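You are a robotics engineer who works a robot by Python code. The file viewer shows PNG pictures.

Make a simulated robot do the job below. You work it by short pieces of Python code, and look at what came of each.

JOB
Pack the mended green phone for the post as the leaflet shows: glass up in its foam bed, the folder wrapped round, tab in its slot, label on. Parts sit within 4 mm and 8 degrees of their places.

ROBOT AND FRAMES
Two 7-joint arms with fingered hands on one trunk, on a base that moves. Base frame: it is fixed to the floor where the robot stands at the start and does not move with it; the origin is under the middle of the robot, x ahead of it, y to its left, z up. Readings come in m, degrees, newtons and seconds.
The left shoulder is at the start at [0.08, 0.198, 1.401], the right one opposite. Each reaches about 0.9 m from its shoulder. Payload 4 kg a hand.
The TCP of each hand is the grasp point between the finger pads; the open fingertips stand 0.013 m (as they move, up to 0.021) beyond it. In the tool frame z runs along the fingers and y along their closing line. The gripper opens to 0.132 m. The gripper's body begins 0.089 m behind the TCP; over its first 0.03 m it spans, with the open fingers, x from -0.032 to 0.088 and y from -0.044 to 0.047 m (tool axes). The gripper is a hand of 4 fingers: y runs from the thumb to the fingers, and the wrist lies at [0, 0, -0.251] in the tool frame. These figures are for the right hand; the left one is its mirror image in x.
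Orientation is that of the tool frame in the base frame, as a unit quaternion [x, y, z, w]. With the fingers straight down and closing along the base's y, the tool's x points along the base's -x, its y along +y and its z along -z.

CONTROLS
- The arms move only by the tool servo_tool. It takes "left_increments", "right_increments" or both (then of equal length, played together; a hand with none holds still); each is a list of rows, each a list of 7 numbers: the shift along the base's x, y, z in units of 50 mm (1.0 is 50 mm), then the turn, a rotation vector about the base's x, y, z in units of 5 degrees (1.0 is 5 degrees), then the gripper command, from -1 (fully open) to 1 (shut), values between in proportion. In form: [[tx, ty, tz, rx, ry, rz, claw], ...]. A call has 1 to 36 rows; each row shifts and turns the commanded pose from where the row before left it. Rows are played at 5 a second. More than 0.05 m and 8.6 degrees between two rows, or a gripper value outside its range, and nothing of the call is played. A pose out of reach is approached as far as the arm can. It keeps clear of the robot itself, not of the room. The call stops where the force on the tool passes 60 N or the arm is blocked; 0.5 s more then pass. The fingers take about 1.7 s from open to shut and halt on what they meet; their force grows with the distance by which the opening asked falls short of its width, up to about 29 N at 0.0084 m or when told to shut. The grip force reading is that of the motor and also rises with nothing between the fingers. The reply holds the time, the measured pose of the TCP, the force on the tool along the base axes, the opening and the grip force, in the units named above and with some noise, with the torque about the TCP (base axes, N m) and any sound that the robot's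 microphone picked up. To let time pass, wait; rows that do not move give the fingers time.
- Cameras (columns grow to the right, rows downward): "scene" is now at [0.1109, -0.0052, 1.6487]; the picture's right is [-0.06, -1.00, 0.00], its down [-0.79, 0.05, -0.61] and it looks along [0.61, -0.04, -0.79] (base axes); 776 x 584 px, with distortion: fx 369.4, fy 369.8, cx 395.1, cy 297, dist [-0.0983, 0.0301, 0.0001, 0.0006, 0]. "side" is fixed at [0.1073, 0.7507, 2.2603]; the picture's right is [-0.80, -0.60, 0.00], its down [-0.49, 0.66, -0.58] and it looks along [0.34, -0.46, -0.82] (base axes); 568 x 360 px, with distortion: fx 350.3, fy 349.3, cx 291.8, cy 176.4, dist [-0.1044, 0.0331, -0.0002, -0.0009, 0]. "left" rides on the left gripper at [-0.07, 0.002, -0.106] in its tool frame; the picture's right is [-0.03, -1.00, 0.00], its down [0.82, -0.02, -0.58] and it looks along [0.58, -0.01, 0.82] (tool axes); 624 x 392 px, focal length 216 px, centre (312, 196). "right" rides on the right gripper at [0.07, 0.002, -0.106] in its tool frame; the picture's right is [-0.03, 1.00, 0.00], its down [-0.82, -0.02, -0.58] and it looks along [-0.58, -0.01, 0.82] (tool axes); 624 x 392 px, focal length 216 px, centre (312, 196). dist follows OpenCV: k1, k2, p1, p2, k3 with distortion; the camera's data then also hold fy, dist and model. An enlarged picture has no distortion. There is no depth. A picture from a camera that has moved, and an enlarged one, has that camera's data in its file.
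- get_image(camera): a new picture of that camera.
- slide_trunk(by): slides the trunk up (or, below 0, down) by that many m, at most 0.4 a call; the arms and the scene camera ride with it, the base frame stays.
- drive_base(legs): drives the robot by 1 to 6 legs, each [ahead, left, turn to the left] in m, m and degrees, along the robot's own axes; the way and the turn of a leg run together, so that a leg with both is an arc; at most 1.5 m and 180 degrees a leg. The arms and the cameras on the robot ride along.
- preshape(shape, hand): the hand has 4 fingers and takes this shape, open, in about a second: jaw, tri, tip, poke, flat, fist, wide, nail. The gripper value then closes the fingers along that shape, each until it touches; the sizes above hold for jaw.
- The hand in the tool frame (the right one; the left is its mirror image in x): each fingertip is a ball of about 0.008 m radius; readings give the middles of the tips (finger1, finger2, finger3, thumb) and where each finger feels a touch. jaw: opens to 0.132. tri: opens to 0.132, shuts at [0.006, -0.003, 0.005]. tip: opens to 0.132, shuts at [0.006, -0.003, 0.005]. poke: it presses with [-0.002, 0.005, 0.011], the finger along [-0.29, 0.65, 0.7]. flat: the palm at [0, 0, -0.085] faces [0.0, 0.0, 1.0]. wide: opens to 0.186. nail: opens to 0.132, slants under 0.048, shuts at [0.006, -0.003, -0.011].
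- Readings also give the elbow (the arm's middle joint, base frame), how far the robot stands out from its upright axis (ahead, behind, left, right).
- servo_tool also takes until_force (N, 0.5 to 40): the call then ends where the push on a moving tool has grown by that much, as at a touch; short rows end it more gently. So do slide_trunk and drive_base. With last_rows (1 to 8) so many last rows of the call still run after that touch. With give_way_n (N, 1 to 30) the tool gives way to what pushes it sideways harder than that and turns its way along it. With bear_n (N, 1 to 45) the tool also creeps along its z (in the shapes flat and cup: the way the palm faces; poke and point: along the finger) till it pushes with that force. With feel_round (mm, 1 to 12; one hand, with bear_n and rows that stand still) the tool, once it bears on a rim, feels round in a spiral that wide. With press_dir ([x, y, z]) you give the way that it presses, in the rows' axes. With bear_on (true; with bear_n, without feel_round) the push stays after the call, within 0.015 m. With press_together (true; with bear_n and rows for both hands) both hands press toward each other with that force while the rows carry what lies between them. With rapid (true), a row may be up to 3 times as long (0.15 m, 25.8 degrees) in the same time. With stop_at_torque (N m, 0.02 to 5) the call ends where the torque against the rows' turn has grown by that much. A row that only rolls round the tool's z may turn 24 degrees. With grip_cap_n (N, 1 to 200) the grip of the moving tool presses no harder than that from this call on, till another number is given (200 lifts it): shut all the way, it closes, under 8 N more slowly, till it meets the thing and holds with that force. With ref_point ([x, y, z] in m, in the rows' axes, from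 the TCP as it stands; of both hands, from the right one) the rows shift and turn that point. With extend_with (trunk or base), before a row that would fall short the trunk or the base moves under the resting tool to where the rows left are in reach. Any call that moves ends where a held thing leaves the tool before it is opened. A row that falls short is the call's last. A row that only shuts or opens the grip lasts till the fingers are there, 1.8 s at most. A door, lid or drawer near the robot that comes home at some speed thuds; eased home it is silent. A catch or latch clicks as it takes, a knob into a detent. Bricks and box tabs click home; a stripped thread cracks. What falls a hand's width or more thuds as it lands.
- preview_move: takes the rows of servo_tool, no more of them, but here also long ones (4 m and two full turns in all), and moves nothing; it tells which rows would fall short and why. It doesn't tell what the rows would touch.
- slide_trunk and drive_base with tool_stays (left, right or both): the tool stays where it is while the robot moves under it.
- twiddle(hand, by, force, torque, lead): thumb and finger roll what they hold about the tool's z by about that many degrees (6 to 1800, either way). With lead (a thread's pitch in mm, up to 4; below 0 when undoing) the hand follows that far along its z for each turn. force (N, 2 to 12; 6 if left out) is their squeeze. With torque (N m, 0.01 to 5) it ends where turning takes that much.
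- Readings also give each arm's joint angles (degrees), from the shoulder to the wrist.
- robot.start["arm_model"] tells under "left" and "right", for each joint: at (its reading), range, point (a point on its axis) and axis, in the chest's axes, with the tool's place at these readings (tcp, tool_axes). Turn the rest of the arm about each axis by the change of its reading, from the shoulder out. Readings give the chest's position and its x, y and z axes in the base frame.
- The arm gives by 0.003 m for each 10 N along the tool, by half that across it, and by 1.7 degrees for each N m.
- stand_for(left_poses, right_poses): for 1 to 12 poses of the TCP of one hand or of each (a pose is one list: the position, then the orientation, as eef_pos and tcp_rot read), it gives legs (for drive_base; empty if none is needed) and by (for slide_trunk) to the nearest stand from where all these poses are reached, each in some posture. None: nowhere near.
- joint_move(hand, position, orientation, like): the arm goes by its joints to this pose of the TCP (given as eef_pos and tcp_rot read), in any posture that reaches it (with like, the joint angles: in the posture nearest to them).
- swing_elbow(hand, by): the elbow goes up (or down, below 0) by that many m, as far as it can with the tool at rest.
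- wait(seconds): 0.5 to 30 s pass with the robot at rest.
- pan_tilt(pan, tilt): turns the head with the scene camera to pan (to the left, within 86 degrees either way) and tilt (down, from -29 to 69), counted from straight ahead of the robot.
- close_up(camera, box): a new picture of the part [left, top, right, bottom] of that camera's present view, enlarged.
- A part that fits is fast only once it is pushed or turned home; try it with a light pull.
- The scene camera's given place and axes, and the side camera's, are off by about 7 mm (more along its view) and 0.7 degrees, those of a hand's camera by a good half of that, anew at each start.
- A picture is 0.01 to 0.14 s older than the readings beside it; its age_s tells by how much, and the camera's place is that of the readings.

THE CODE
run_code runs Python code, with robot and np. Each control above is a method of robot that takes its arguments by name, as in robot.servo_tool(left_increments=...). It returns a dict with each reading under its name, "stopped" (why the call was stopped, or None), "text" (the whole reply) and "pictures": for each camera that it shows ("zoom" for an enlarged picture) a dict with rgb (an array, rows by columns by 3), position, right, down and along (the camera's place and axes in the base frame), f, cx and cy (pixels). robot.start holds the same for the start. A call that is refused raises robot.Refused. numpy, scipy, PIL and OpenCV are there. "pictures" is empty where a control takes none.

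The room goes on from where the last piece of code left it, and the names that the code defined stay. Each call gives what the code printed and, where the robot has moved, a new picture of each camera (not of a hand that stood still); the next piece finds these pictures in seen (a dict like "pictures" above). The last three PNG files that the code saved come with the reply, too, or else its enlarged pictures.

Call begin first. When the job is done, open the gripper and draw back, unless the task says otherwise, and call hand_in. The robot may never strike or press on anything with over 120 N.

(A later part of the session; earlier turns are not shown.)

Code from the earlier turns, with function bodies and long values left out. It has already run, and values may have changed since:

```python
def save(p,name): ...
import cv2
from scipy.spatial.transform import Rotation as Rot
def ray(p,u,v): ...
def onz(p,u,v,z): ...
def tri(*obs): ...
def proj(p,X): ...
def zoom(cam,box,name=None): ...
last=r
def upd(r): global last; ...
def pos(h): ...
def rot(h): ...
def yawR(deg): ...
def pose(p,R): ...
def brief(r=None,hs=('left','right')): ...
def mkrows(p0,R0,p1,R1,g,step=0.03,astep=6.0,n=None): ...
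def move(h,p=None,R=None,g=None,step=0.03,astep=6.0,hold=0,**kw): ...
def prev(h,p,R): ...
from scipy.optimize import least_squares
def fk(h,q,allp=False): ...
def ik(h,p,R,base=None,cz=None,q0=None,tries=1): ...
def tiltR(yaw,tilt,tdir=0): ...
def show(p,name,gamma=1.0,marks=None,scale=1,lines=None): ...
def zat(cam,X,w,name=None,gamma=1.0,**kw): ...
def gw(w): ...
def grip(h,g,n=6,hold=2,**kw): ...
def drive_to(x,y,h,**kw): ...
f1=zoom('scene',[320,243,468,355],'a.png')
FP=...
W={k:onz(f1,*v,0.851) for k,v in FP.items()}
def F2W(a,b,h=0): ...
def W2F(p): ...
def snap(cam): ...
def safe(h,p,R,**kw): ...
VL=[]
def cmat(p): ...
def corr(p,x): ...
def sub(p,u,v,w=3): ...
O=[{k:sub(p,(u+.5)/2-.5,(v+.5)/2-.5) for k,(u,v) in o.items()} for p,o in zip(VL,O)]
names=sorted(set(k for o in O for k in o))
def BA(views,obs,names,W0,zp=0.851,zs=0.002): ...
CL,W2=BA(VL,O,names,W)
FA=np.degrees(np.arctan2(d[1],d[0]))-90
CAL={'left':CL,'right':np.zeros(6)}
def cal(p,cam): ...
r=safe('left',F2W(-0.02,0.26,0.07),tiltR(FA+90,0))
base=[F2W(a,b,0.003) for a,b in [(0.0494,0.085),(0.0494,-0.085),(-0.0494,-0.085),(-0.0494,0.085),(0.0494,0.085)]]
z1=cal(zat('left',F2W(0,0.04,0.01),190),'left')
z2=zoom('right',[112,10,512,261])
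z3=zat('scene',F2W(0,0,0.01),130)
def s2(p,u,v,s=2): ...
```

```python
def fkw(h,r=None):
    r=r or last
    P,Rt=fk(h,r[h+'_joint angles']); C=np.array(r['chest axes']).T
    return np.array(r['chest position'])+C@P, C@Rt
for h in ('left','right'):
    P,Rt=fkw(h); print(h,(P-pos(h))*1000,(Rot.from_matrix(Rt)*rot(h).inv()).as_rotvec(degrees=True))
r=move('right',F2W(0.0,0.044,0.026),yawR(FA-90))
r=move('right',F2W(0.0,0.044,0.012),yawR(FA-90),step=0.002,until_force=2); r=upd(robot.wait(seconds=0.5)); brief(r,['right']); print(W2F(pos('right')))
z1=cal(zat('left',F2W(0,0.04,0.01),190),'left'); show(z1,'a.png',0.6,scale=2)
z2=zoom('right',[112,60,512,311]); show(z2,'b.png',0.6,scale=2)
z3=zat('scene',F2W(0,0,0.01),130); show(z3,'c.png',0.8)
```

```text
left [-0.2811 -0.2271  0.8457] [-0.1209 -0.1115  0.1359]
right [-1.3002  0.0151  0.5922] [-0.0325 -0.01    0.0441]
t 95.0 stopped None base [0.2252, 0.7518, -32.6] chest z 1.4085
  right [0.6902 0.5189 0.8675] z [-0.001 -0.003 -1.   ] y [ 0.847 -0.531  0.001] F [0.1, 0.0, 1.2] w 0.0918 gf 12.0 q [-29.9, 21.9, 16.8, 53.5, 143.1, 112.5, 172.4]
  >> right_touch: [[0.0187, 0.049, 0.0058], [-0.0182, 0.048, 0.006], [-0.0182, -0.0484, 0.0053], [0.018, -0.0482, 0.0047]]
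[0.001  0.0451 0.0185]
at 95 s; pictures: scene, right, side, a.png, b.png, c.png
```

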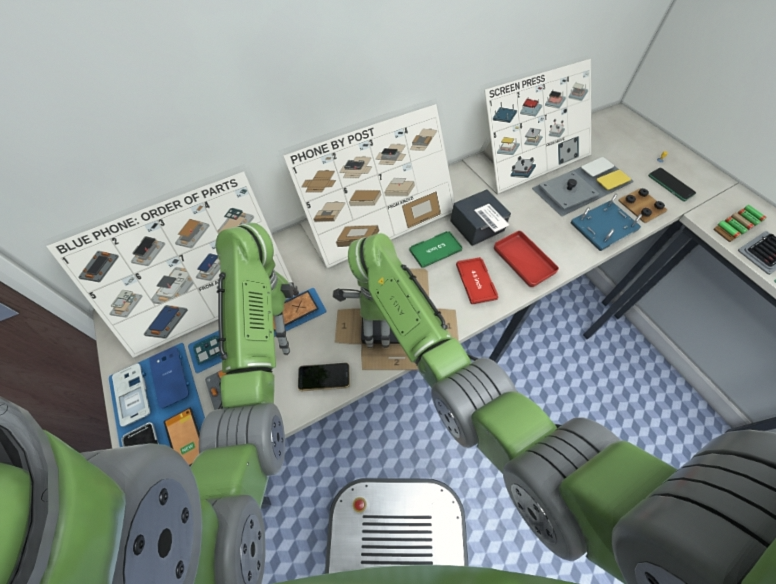

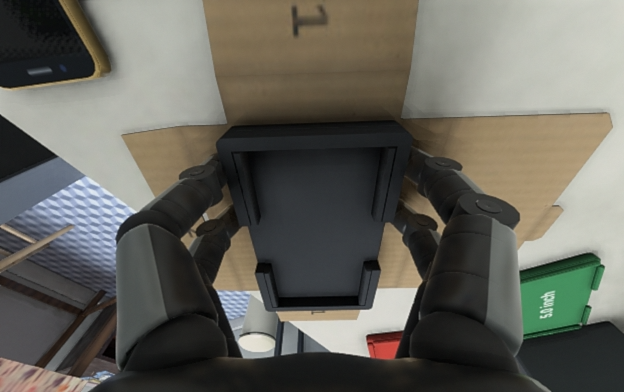

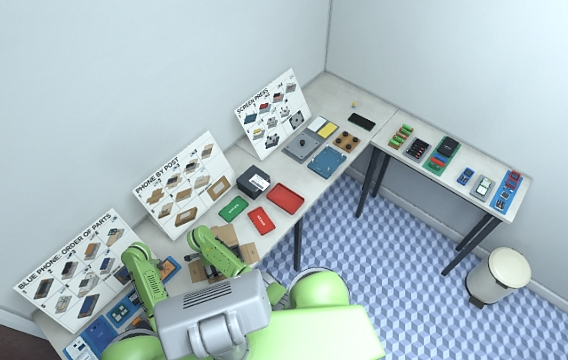

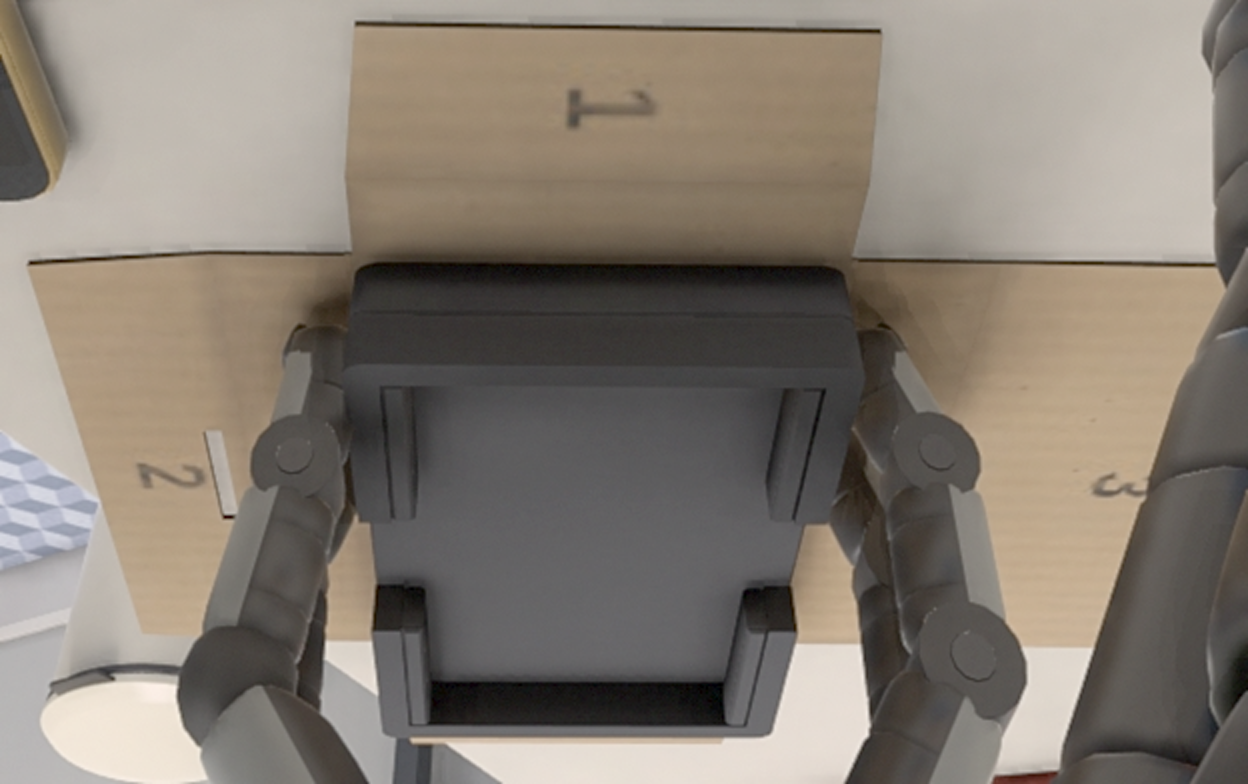

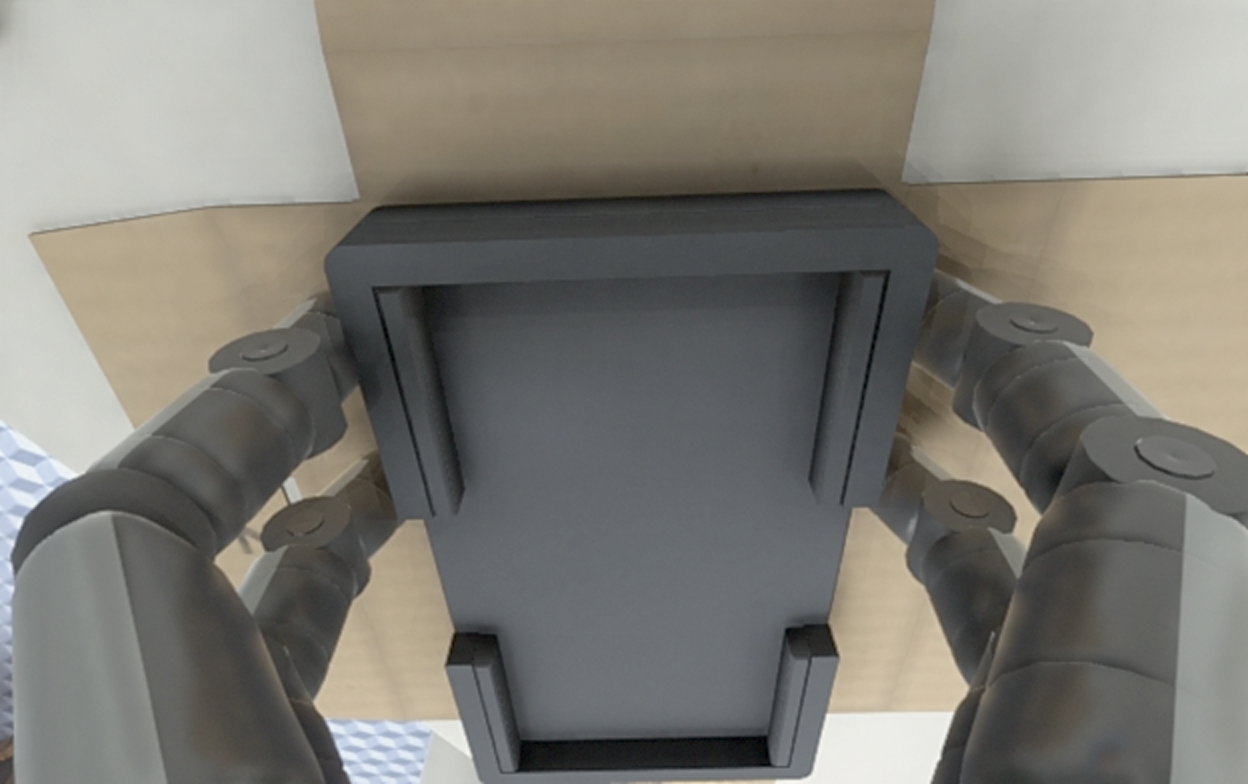

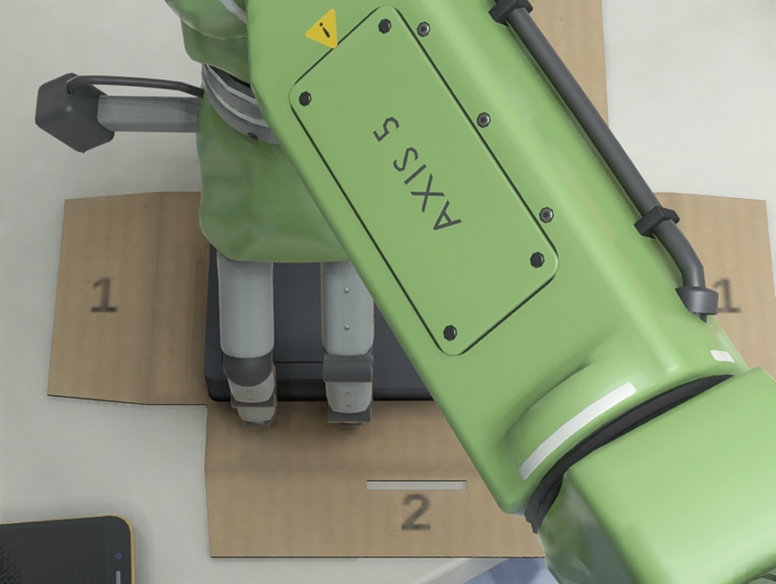

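```python
r=grip('right',gw(0.115),n=6,hold=1)
r=move('right',pos('right')+[0,0,0.05],yawR(FA-90),step=0.012)
r=grip('right',-1,n=2,hold=0)
r=safe('right',F2W(-0.05,-0.16,0.16),yawR(FA-45)); brief(r,['right'])
z3=zat('scene',F2W(0,0,0.01),130); show(z3,'c.png',0.7,scale=2)
```

```text
t 102.7 stopped None base [0.2252, 0.7518, -32.6] chest z 1.416
  right [0.5358 0.3739 1.0106] z [-0.005  0.004 -1.   ] y [ 0.976  0.216 -0.004] F [-0.5, -0.7, 0.3] w 0.1318 gf 0.1 q [-6.8, -18.6, 66.5, 66.1, 116.9, 151.5, 78.5]
  >> right joints allow a turn about the tool's z of: [100.0, -260.0]
at 103 s; pictures: scene, right, side, c.png
```

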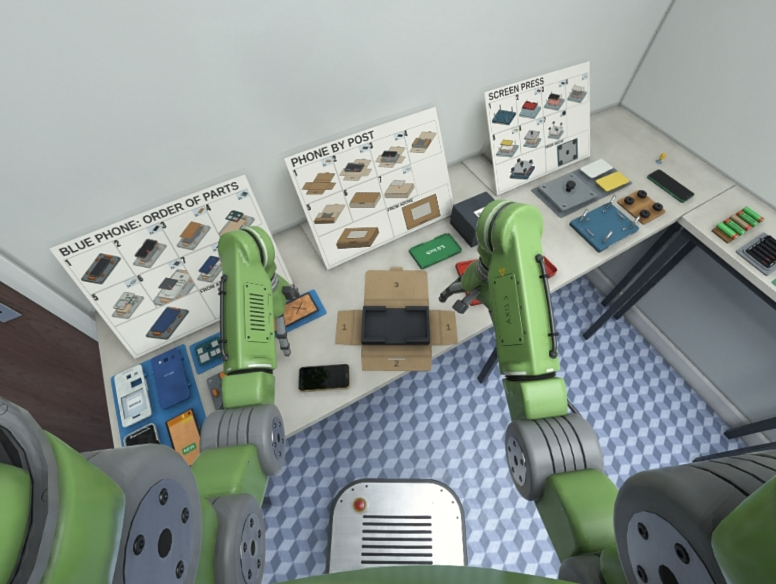

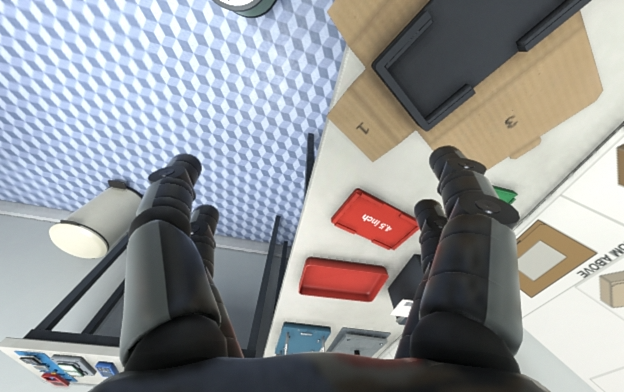

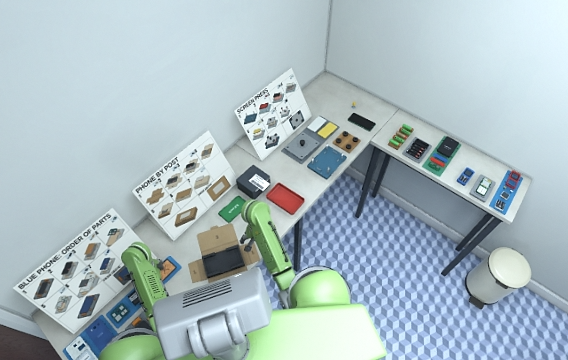

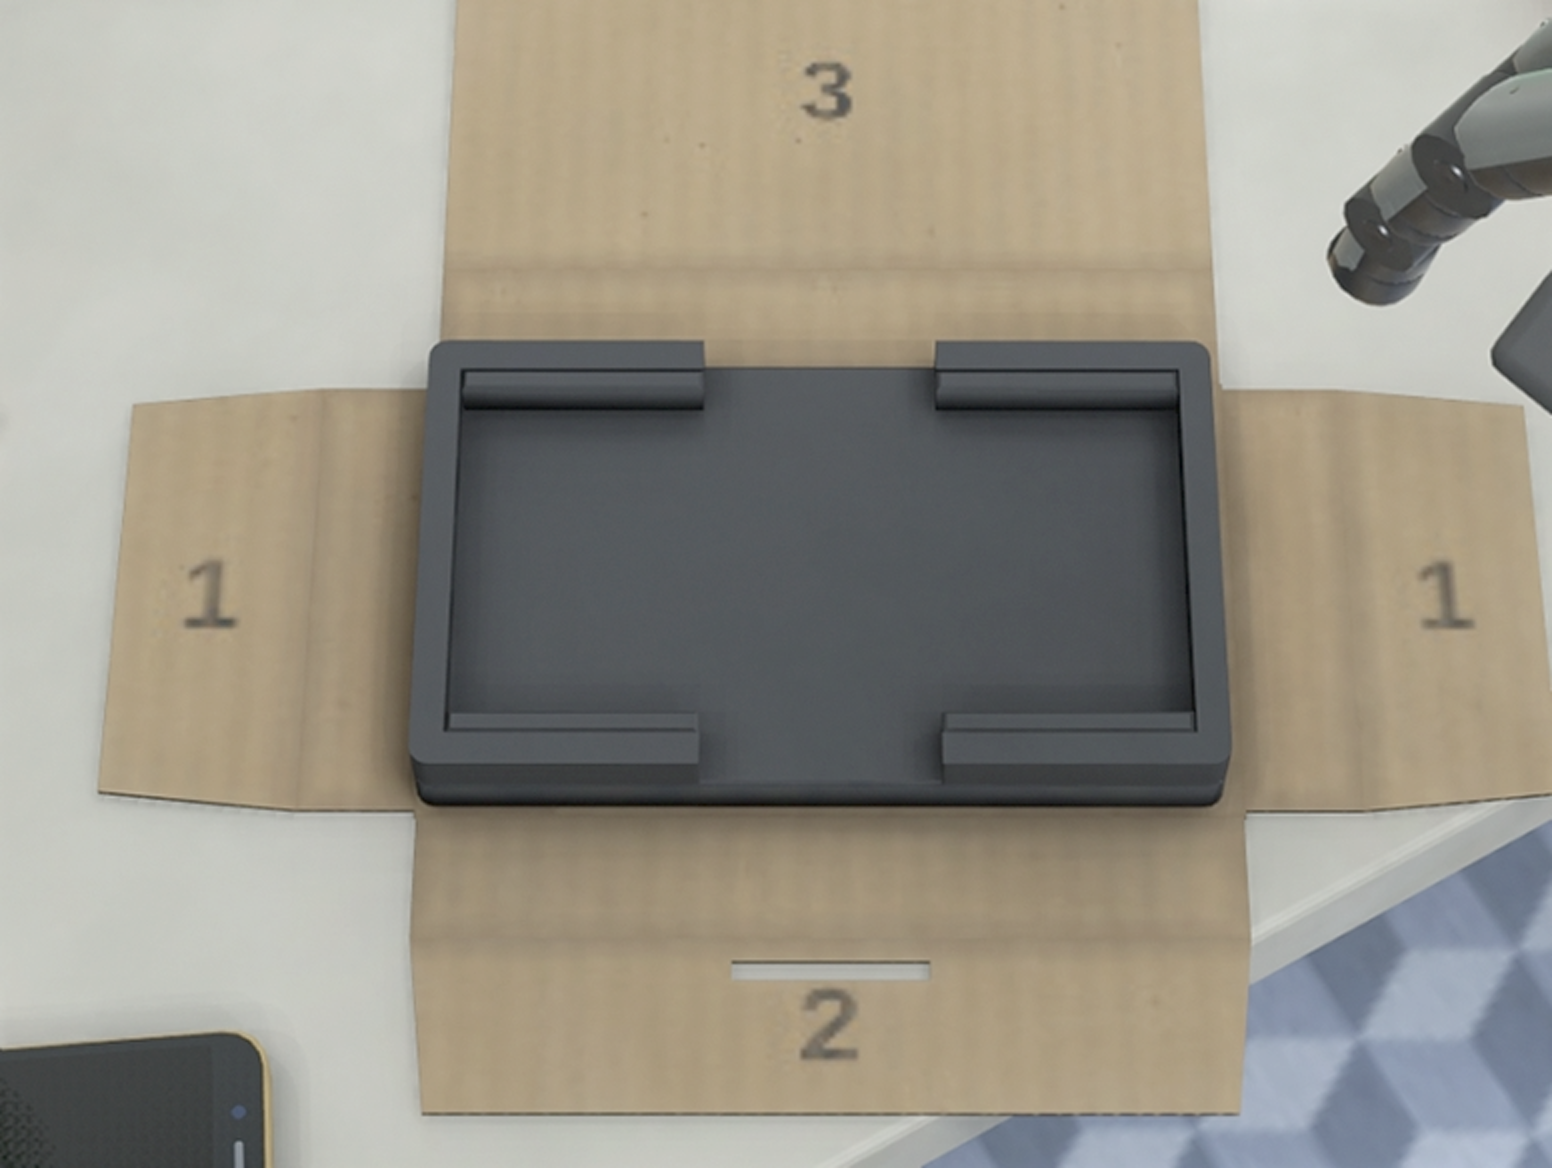

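```python
z1raw=corr(z1,-CL)
o4={k:np.array(s2(z1,*uv)[1:]) for k,uv in {'L1near':(356,25),'L1far':(881,33),'FL':(351,255),'BL':(856,262),'F2L':(29,264),'F2R':(142,632)}.items()}
def unz(p,o):
    q=dict(p); q['f']=215.5;q['cx']=312.;q['cy']=196.
    return q,{k:np.array([(uv[0]-p['cx'])/p['f']*215.5+312,(uv[1]-p['cy'])/p['f']*215.5+196]) for k,uv in o.items()}
q4,o4u=unz(z1raw,o4)
CL2,W3=BA(VL+[q4],O+[o4u],names,W2,zp=0.8502,zs=0.001)
for k in W3: print(k,W2F(W3[k])*1000)
# does an enlarged picture agree with the plain one?
pp=snap('left'); zz=zoom('left',[212,200,402,319]); print({k:v for k,v in zz.items() if k!='rgb'}); print({k:v for k,v in pp.items() if k!='rgb'})
a=cv2.warpAffine(pp['rgb'],np.array([[zz['f']/pp['f'],0,zz['cx']-pp['cx']*zz['f']/pp['f']],[0,zz['f']/pp['f'],zz['cy']-pp['cy']*zz['f']/pp['f']]]),(624,392),flags=cv2.INTER_CUBIC)
print(cv2.phaseCorrelate(a.mean(2).astype(np.float32),zz['rgb'].mean(2).astype(np.float32)))
```

```text
mount [ 5.2073 -0.1479  8.9378] [ 0.0234  0.2431 -0.0907] sd [0.764  0.7534 1.0711] [0.1234 0.1561 0.1433] z 0.851493285503091 rms 0.15633815489363045 max dv [0.0003 0.0005 0.0002 0.0013 0.0007 0.0006]
BL [48.885  83.0357  2.4933]
BR [ 49.2413 -83.7352   2.4933]
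F2L [-111.134    78.3749    2.4933]
F2R [-111.0046  -79.9806    2.4933]
FL [-48.319   82.8902   2.4933]
FR [-47.9064 -84.0869   2.4933]
L1far [ 44.2275 146.5951   2.4933]
L1near [-44.2985 146.3894   2.4933]
R1far [  45.1522 -147.2708    2.4933]
R1near [ -43.5147 -147.4779    2.4933]
tabL [170.5059  18.237    2.4933]
tabR [170.7185 -18.3644   2.4933]
{'position': array([0.8226, 0.7692, 1.0264]), 'right': array([ 0.8586, -0.5126,  0.003 ]), 'down': array([-0.4198, -0.6998,  0.578 ]), 'along': array([-0.2942, -0.4974, -0.8161]), 'f': 707.7, 'cx': 328.4, 'cy': -12.5, 'age_s': 0.127}
{'position': array([0.8226, 0.7692, 1.0264]), 'right': array([ 0.8586, -0.5126,  0.003 ]), 'down': array([-0.4198, -0.6998,  0.578 ]), 'along': array([-0.2942, -0.4974, -0.8161]), 'f': 215.5, 'cx': 312.0, 'cy': 196.0, 'age_s': 0.127, 'tp': array([0.7872, 0.7113, 0.9186]), 'tR': Rotation.from_matrix(array([[-0.5352, -0.8447,  0.0027],
                            [-0.8447,  0.5352, -0.0008],
                            [-0.0008, -0.0027, -1.    ]]))}
((0.9590974841735829, 0.4770886362665294), 0.7038220721435546)
at 103 s; pictures: 149_zoom.png
```

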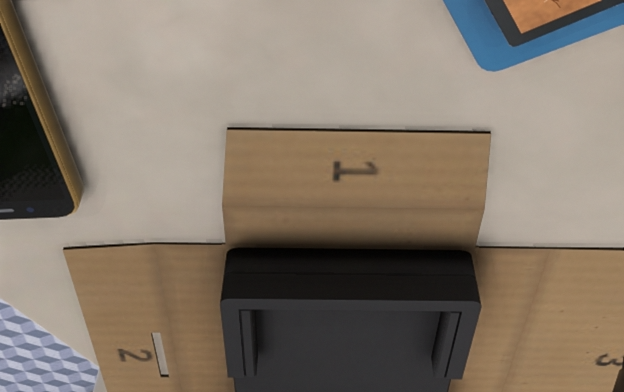

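```python
_ray,_proj=ray,proj
def ray(p,u,v): return _ray(p,u+0.5,v+0.5)
def proj(p,X): return _proj(p,X)-0.5
def unz(p,o):
    q=dict(p); q['f']=215.5;q['cx']=312.;q['cy']=196.
    return q,{k:np.array([(uv[0]+.5-p['cx'])/p['f']*215.5+311.5,(uv[1]+.5-p['cy'])/p['f']*215.5+195.5]) for k,uv in o.items()}
q4,o4u=unz(z1raw,o4)
CL2,W3=BA(VL+[q4],O+[o4u],names,W2,zp=0.8502,zs=0.001); CAL['left']=CL2
r=safe('left',F2W(-0.10,0.33,0.14),tiltR(FA+80,0))
VR=[]
for p,R in [(F2W(-0.04,0,0.15),tiltR(FA,-10,FA)),(F2W(0.0,-0.02,0.12),tiltR(FA+90,10,FA-90)),(F2W(0.0,-0.2,0.07),tiltR(FA+90,0))]:
    r=safe('right',p,R); r=upd(robot.wait(seconds=0.5)); brief(r,['right']); VR.append(snap('right'))
for p,n in zip(VR,'abc'): show(p,n+'.png',scale=2,marks=list(W3.values()))
```

```text
mount [ 4.6645 -0.2848  8.6637] [ 0.074   0.2597 -0.1418] sd [0.7648 0.7536 1.0722] [0.1233 0.1561 0.1433] z 0.851481398368249 rms 0.1510254016526548 max dv [0.0003 0.0005 0.0003 0.0013 0.0008 0.0007]
t 107.4 stopped None base [0.2252, 0.7518, -32.6] chest z 1.42
  right [0.633  0.5013 0.9972] z [-0.136  0.089 -0.987] y [0.534 0.845 0.003] F [-0.8, -0.6, -0.2] w 0.1318 gf 0.0 q [-25.1, 4.8, 57.8, 41.4, 124.8, 147.3, 56.4]
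t 111.3 stopped None base [0.2252, 0.7518, -32.6] chest z 1.4224
  right [0.6533 0.4636 0.9688] z [-0.1   -0.148 -0.984] y [-0.846  0.534  0.005] F [-0.5, 0.5, 0.4] w 0.1318 gf 0.1 q [-27.7, 5.5, 62.6, 27.0, 127.6, 124.1, -17.3]
t 113.8 stopped None base [0.2252, 0.7518, -32.6] chest z 1.4217
  right [0.5578 0.312  0.9198] z [ 0.003 -0.001 -1.   ] y [-0.845  0.535 -0.003] F [0.4, 0.8, -0.3] w 0.1318 gf 0.2 q [-0.8, -9.6, 64.9, 37.8, 142.7, 113.6, -37.1]
at 114 s; pictures: scene, right, left, side, a.png, b.png, c.png
```

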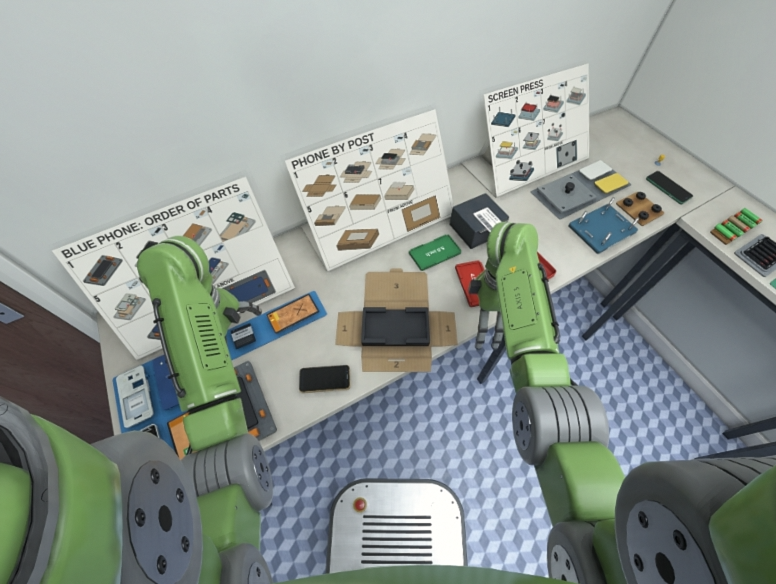

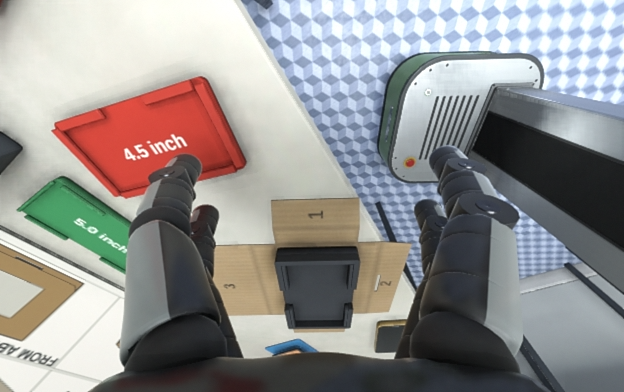

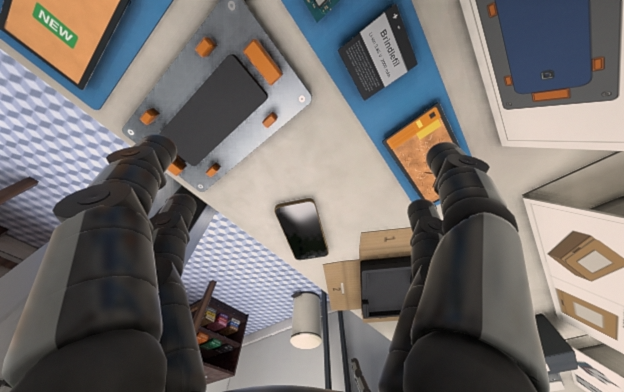

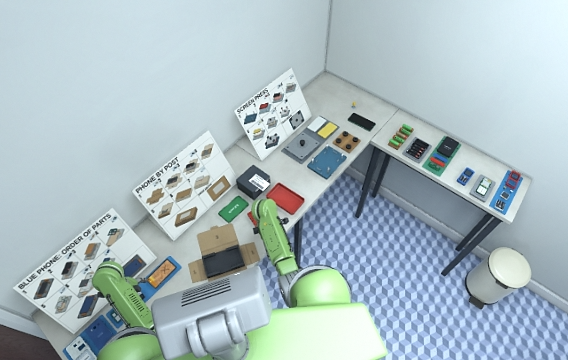

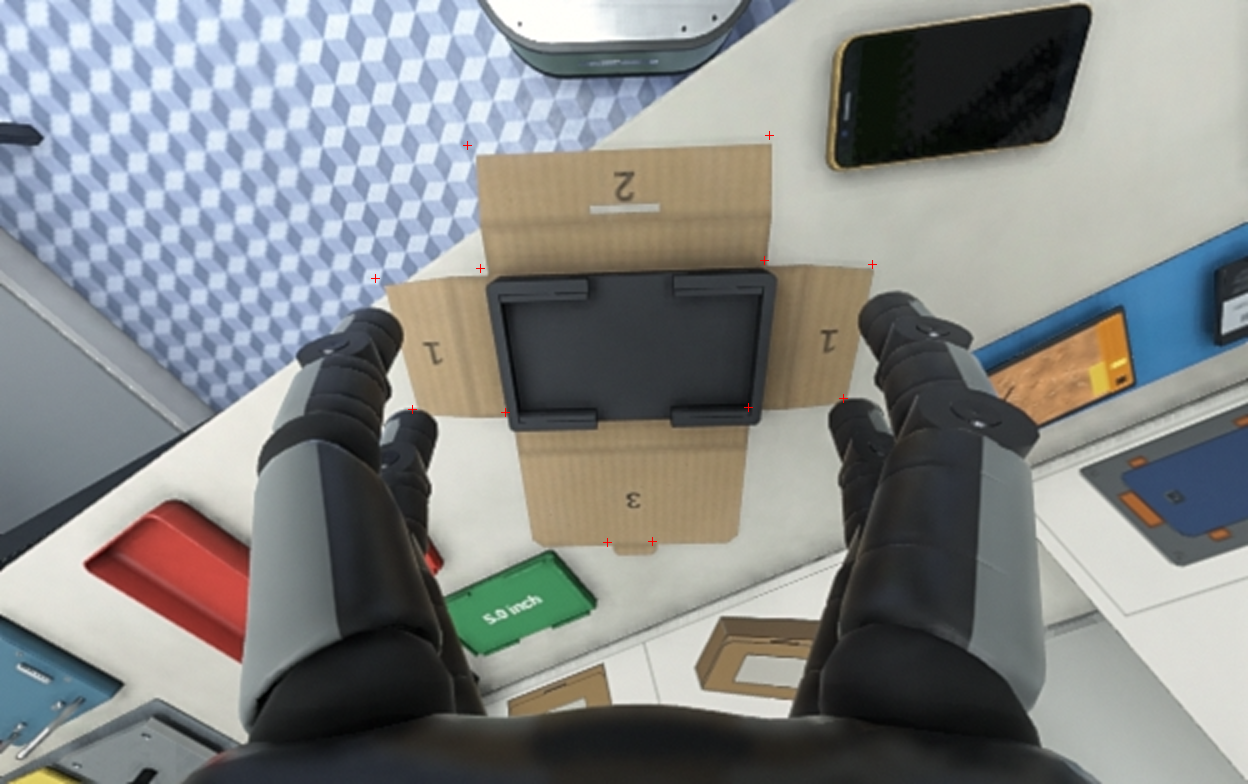

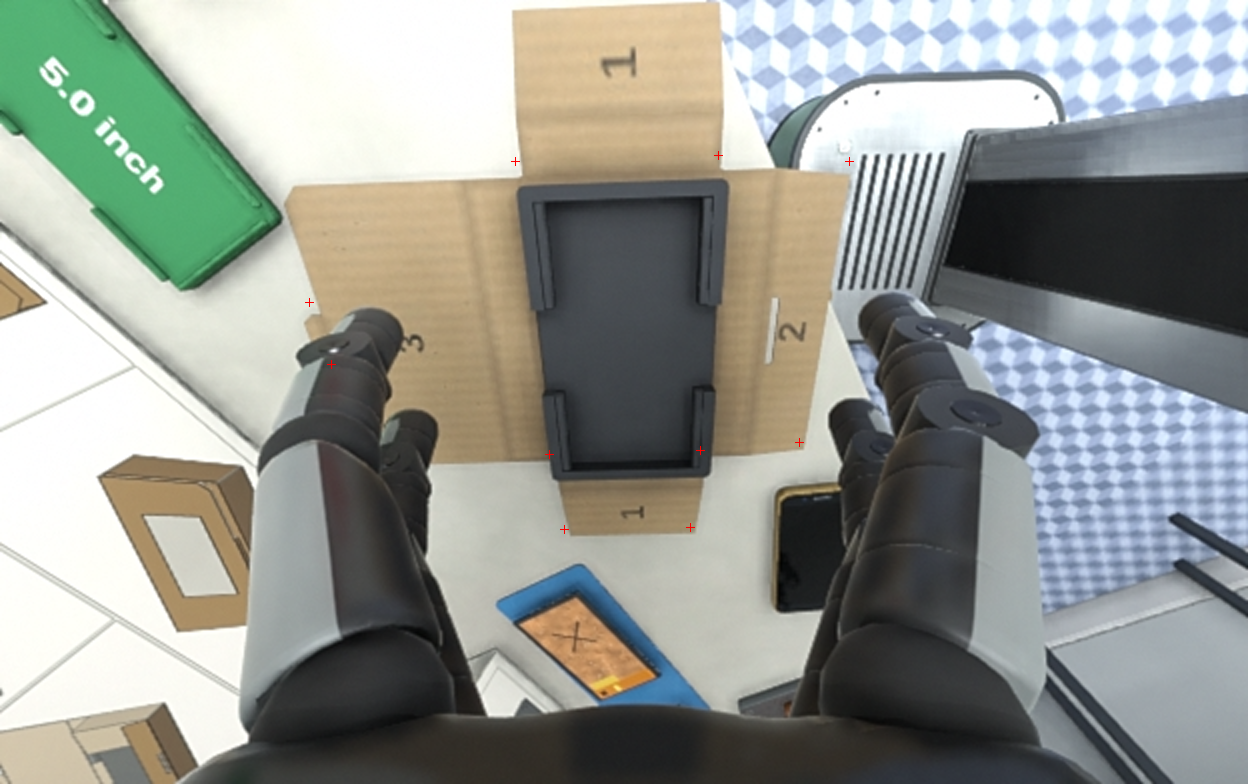

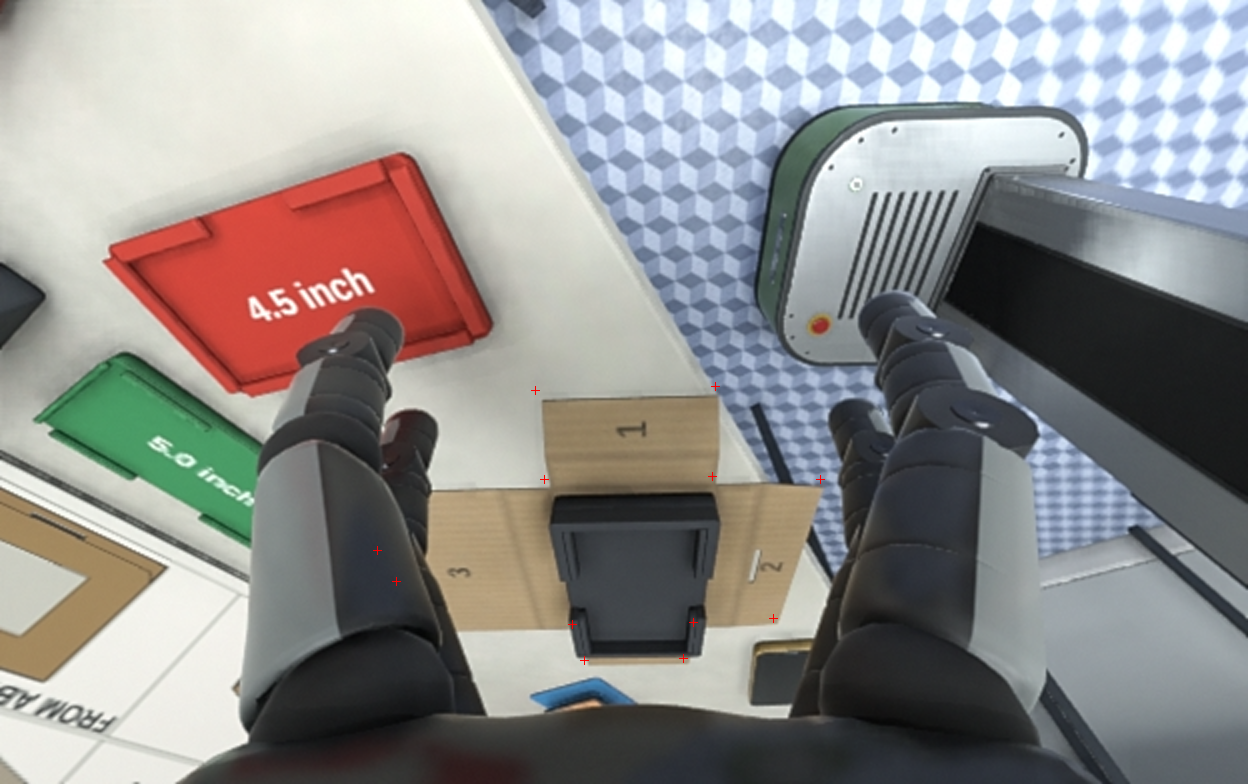

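```python
OR=[{'F2R':(477,156),'F2L':(771,144),'R1near':(386,287),'L1near':(874,269),'tabR':(613,543),'tabL':(656,542),'FR':(488,276),'FL':(767,265)},
{'R1far':(513,11),'R1near':(720,2),'BR':(523,177),'FR':(722,169),'F2R':(851,174),'F2L':(803,448),'L1far':(569,535),'L1near':(696,533),'tabR':(320,315)},
{'R1far':(543,401),'R1near':(718,396),'BR':(551,488),'FR':(716,484),'F2R':(822,487),'F2L':(778,624),'L1far':(588,664),'L1near':(687,662)}]
OR=[{k:sub(p,(u+.5)/2-.5,(v+.5)/2-.5,2) for k,(u,v) in o.items()} for p,o in zip(VR,OR)]
def BA2(views,cams,obs,names,W0,zp=0.8502,zs=0.0007):
    n=len(views); 
    def f(x):
        res=[x[:3]/0.005,x[3:6]/np.radians(0.4),x[6:9]/0.005,x[9:12]/np.radians(0.4),[(x[12]-zp)/zs]]
        dv=x[13:13+6*n].reshape(n,6); P=x[13+6*n:].reshape(-1,2)
        res+= [(dv[:,:3]/0.0005).ravel(),(dv[:,3:]/np.radians(0.1)).ravel()]
        for i,(p,o) in enumerate(zip(views,obs)):
            q=corr(p,x[6*cams[i]:6*cams[i]+6]+dv[i])
            for k,uv in o.items(): res.append((proj(q,np.r_[P[names.index(k)],x[12]])[0]-uv)/0.4)
        return np.concatenate(res)
    x0=np.r_[np.zeros(12),zp,np.zeros(6*n),np.concatenate([W0[k][:2] for k in names])]
    s=least_squares(f,x0,x_scale=0.001); x=s.x
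    print(x[:3]*1000,np.degrees(x[3:6]),x[6:9]*1000,np.degrees(x[9:12]),'z',x[12],'rms',np.sqrt(np.mean(s.fun[13+6*n:]**2))*0.4); print(x[13:13+6*n].reshape(n,6)*1000)
    return x[:6],x[6:12],{k:np.r_[x[13+6*n:].reshape(-1,2)[i],x[12]] for i,k in enumerate(names)}
CAL['left'],CAL['right'],W4=BA2(VL+[q4]+VR,[0]*4+[1]*3,O+[o4u]+OR,names,W3)
FC=(W4['BL']+W4['BR']+W4['FR']+W4['FL'])/4; d=W4['BL']+W4['FL']-W4['BR']-W4['FR']+W4['L1far']+W4['L1near']-W4['R1far']-W4['R1near']; FA=np.degrees(np.arctan2(d[1],d[0]))-90
print(FC,FA)
for k in W4: print(k,W2F(W4[k])*1000)
def f(x):
    q=corr(f1,x); return np.r_[x[:3]/0.008,x[3:]/np.radians(0.7),np.concatenate([(proj(q,W4[k])[0]-FP[k])/1.5 for k in W4])]
s=least_squares(f,np.zeros(6),x_scale=0.001); CAL['scene']=s.x; print(s.x[:3]*1000,np.degrees(s.x[3:]),np.abs(s.fun[6:]).max())
FM={k:W2F(onz(cal(f1,'scene'),*v,FC[2])) for k,v in FP.items()}
for k in FM: print(k,(FM[k][:2]*1000).round(1))
```

```text
[ 4.3119 -0.9346  9.2502] [ 0.0247  0.3281 -0.1398] [-1.7128 -2.9119 -2.7678] [ 0.2979 -0.2279  0.1656] z 0.8510217734486827 rms 0.2098153573278363
[[-0.0097  0.6273  0.1109 -1.8539  0.1918 -0.1323]
 [ 0.2079 -0.4273 -0.4715  2.1198  0.4465  0.8805]
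 [-0.1427 -0.1138  0.3855 -0.5233  0.1392 -0.6522]
 [-0.0124 -0.0955  0.0677  0.2845 -0.4196 -0.2485]
 [-0.1028  0.5569 -0.196  -1.4267 -0.4433  0.0118]
 [-0.0442 -0.3644  0.0835  0.8806 -0.1618  0.2746]
 [ 0.1299 -0.2216  0.0848  0.8711  0.3565 -0.1057]]
[0.6653 0.4809 0.851 ] -32.071582343830556
BL [48.6665 83.3865  2.0218]
BR [ 48.6275 -83.3248   2.0218]
F2L [-111.6311   79.1329    2.0218]
F2R [-112.0358  -78.818     2.0218]
FL [-48.5237  83.3807   2.0218]
FR [-48.7704 -83.4424   2.0218]
L1far [ 44.1042 147.0162   2.0218]
L1near [-44.3649 146.8636   2.0218]
R1far [  44.3175 -146.8155    2.0218]
R1near [ -44.2925 -146.4085    2.0218]
tabL [170.1438  18.4491   2.0218]
tabR [170.5062 -18.3821   2.0218]
[-7.9059 -2.5536  0.7427] [-0.2127 -0.2823 -0.5019] 0.8946342810285538
BL [49.4 83.4]
BR [ 48.7 -83.2]
FR [-48.9 -83. ]
FL [-48.2  83.1]
L1far [ 44.6 147.3]
L1near [-44.7 146.8]
R1far [  44.7 -146.7]
R1near [ -45.  -146.5]
F2L [-112.2   78.8]
F2R [-111.8  -78.9]
slotTL [-80.4  19.8]
slotTR [-80.8 -19.6]
slotBR [-84.4 -19.5]
slotBL [-84.5  19.7]
lidL [170.3  75.1]
lidR [170.  -75.5]
lidL2 [162.2  82.7]
lidR2 [161.9 -83.1]
tabL [170.4  18.2]
tabR [169.8 -18. ]
tabtipL [181.3  15.1]
tabtipR [181.3 -14.3]
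cr3L [79.6 82.8]
cr3R [ 78.8 -83. ]
cr2L [-75.9  83.1]
cr2R [-76.6 -82.7]
cr1L [ 48.8 108.8]
cr1R [  48.1 -108.6]
at 114 s; pictures: none, as the robot has not moved
```

```python
def B2W(a,b,z):
    B=last['robot x, y, heading']; return np.r_[B[:2],0]+Rot.from_euler('z',B[2],degrees=True).apply([a,b,z])
def H(): return last['robot x, y, heading'][2]
r=safe('right',B2W(0.48,-0.26,1.03),yawR(H()+135)); 
r=safe('left',B2W(0.44,0.26,1.05),tiltR(H()+60,10,H())); brief(r)
r=drive_to(0.14,0.70,-32); r=drive_to(0.14,0.68,0); 
r=drive_to(0.14,-0.10,0); r=drive_to(0.21,-0.18,0); brief(r)
r=upd(robot.pan_tilt(pan=-30,tilt=58))
```

```text
t 118.0 stopped None base [0.2252, 0.7518, -32.6] chest z 1.4138
  left [0.7362 0.7345 1.0488] z [ 0.149 -0.097 -0.984] y [-0.451  0.879 -0.155] F [-0.1, 0.0, 1.1] w 0.132 gf 0.0 q [11.3, -32.2, 70.6, 84.1, 122.6, 147.3, -99.6]
  right [0.49   0.2758 1.03  ] z [ 0.003  0.003 -1.   ] y [-0.978 -0.209 -0.003] F [0.3, 0.1, 0.2] w 0.1318 gf 0.1 q [8.9, -22.7, 88.6, 41.7, 128.2, 137.4, -105.7]
  >> left joints allow a turn about the tool's z of: [60.0, -280.0]
t 128.1 stopped None base [0.2097, -0.1769, 0.1] chest z 1.4149
  left [0.6506 0.0797 1.0494] z [ 0.178  0.003 -0.984] y [-0.857  0.492 -0.154] F [-1.2, 0.4, -0.1] w 0.132 gf 0.1 q [11.4, -32.3, 70.6, 84.2, 122.6, 147.3, -99.7]
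  right [ 0.694  -0.4412  1.0275] z [-0.001  0.007 -1.   ] y [-0.706 -0.708 -0.004] F [-0.2, -0.5, -0.3] w 0.1318 gf 0.0 q [8.9, -22.7, 88.6, 41.7, 128.2, 137.5, -105.7]
at 129 s; pictures: scene, right, left, side
```

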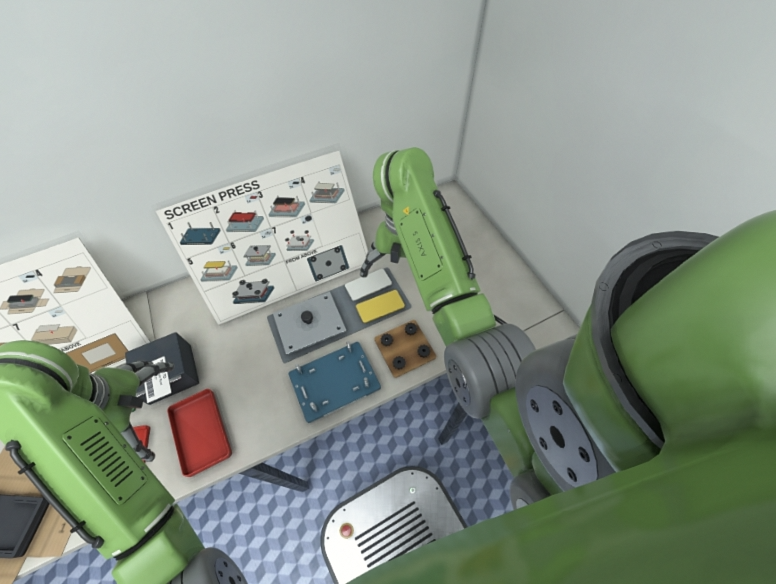

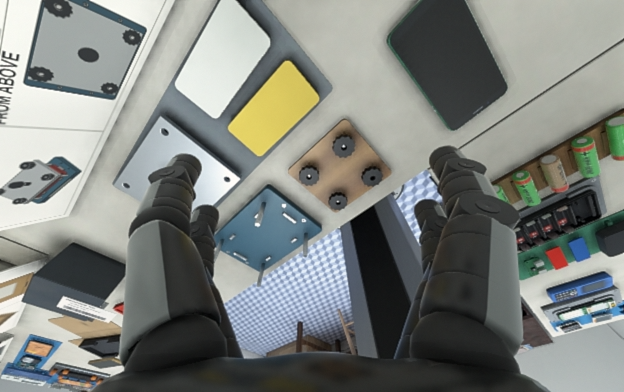

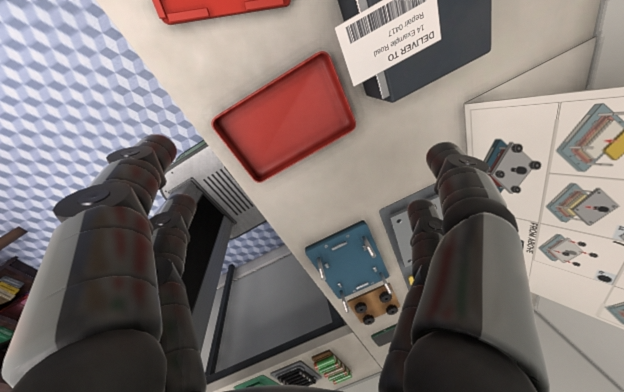

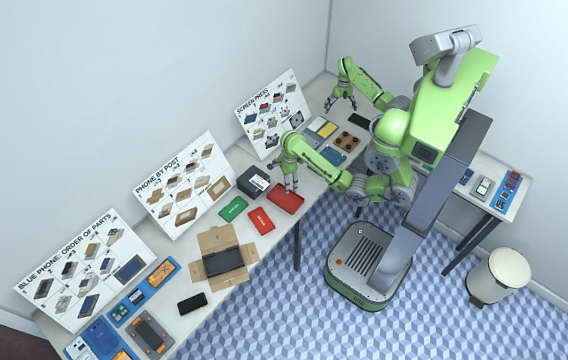

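```python
def zc_(cam,X,w,name=None,gamma=1.0,**kw):
    z=cal(zat(cam,X,w),cam)
    if name: show(z,name,gamma,**kw)
    return z
r=safe('right',[0.62,-0.585,0.93],yawR(179.9)); r=upd(robot.wait(seconds=0.5)); brief(r,['right'])
p1=zc_('right',[0.62,-0.59,0.855],360,'a.png',0.6,scale=2)
```

```text
t 132.1 stopped None base [0.2093, -0.1766, 0.1] chest z 1.4134
  right [ 0.6185 -0.5861  0.9303] z [ 0.    -0.002 -1.   ] y [ 0.    -1.     0.002] F [0.0, -0.1, 0.2] w 0.1318 gf 0.1 q [32.7, -27.6, 82.5, 39.1, 141.9, 115.2, -160.6]
at 132 s; pictures: scene, right, side, a.png
```

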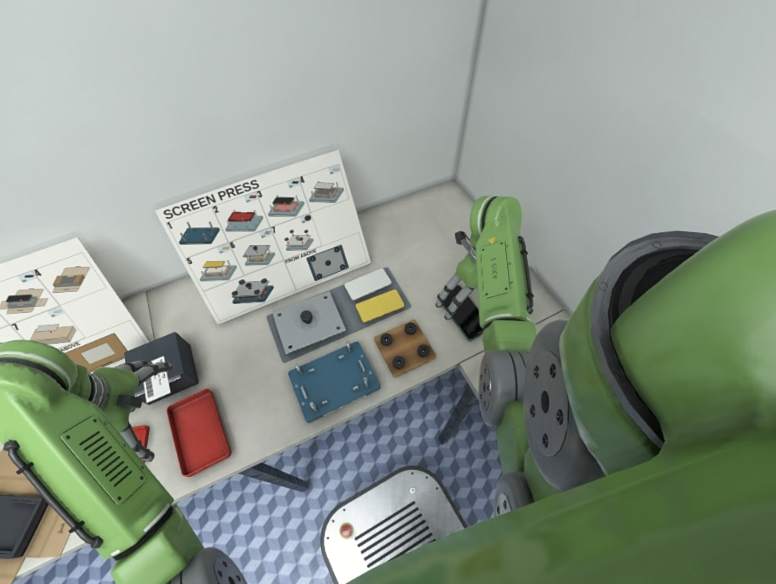

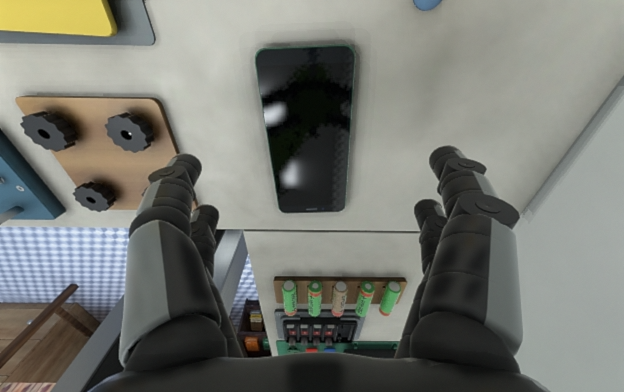

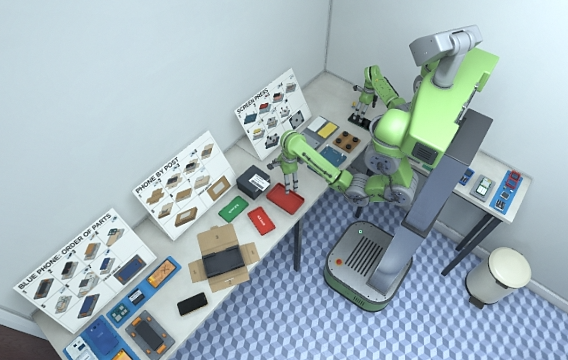

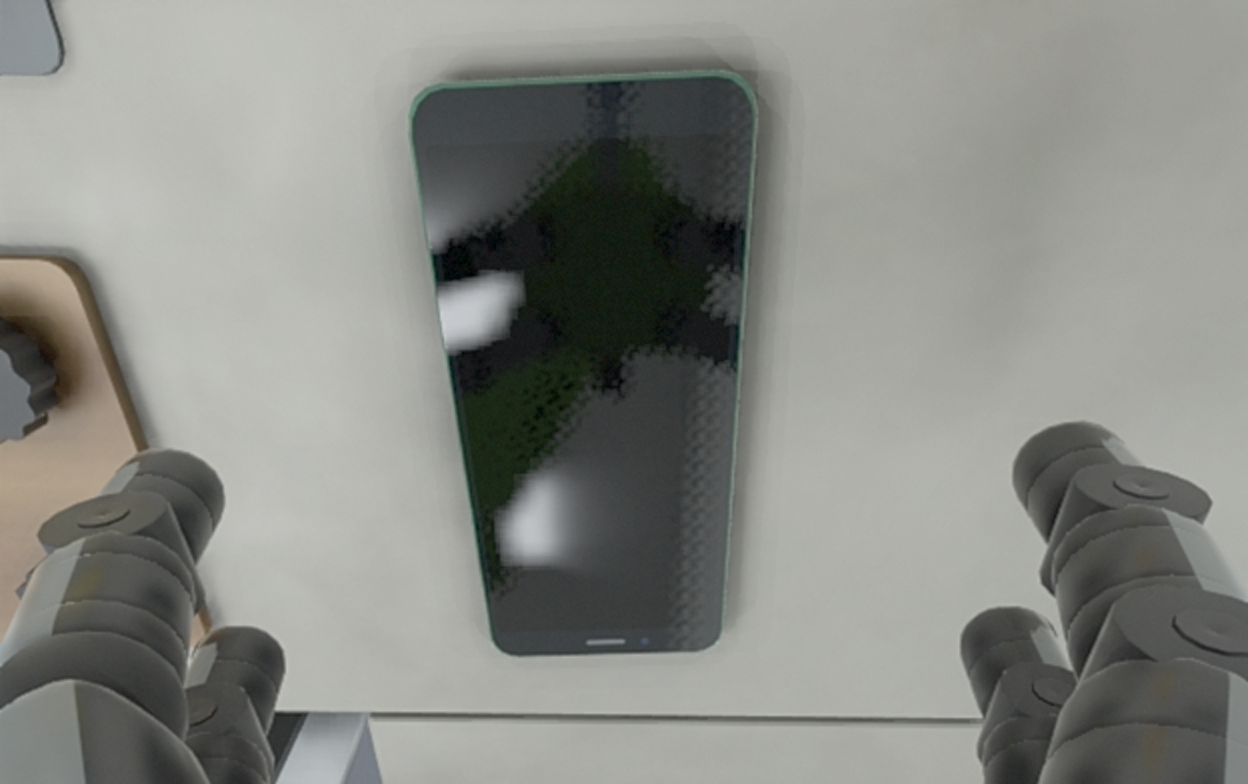

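```python
zt=0.8585
L=[onz(*s2(p1,*uv),zt) for uv in [(412,130),(489,625)]];Rr=[onz(*s2(p1,*uv),zt) for uv in [(757,115),(724,620)]]
T=[onz(*s2(p1,*uv),zt) for uv in [(450,82),(715,72)]];B=[onz(*s2(p1,*uv),zt) for uv in [(520,656),(700,651)]]
print(L,Rr,T,B)
d=(L[1]-L[0])+(Rr[1]-Rr[0]); d/=np.linalg.norm(d); n=np.array([-d[1],d[0],0]); pth=np.degrees(np.arctan2(d[1],d[0]))%360
pc=d*(np.mean(T,0)+np.mean(B,0))@d/2 if False else d*((np.mean(T,0)+np.mean(B,0))@d)/2+n*((np.mean(L,0)+np.mean(Rr,0))@n)/2
print(pc,pth,'len',(np.mean(B,0)-np.mean(T,0))@d,'wid',(np.mean(Rr,0)-np.mean(L,0))@n)
r=grip('right',gw(0.095),n=3,hold=1)
r=safe('right',[pc[0],pc[1],0.885],yawR(pth)); brief(r,['right'])
p2=zc_('right',[0.62,-0.59,0.855],440,'a.png',0.6,lines=[[pc+d*a+n*b+[0,0,zt] for a,b in [(.074,.036),(.074,-.036),(-.074,-.036),(-.074,.036),(.074,.036)]]])
print(r['right_fingertips'])
```

```text
[array([ 0.6822, -0.5454,  0.8585]), array([ 0.5555, -0.546 ,  0.8585])] [array([ 0.6827, -0.6154,  0.8585]), array([ 0.5554, -0.6166,  0.8585])] [array([ 0.69  , -0.5543,  0.8585]), array([ 0.6901, -0.6066,  0.8585])] [array([ 0.5432, -0.5542,  0.8585]), array([ 0.5437, -0.6099,  0.8585])]
[ 0.6167 -0.5809  0.    ] 180.38562563941008 len 0.14660614420148063 wid 0.0702989593302802
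t 135.4 stopped None base [0.2094, -0.1766, 0.1] chest z 1.4134
  right [ 0.6164 -0.5801  0.886 ] z [-0.002  0.01  -1.   ] y [ 0.008 -1.    -0.01 ] F [0.4, 0.1, -0.5] w 0.0938 gf 0.0 q [32.4, -25.2, 75.2, 38.7, 145.9, 108.0, -157.2]
  >> right joints allow a turn about the tool's z of: [340.0, -20.0]
[[0.0176, 0.0552, 0.0064], [-0.0177, 0.0548, 0.0058], [-0.018, -0.0549, 0.0058], [0.0178, -0.0556, 0.0047]]
at 135 s; pictures: scene, right, side, a.png
```

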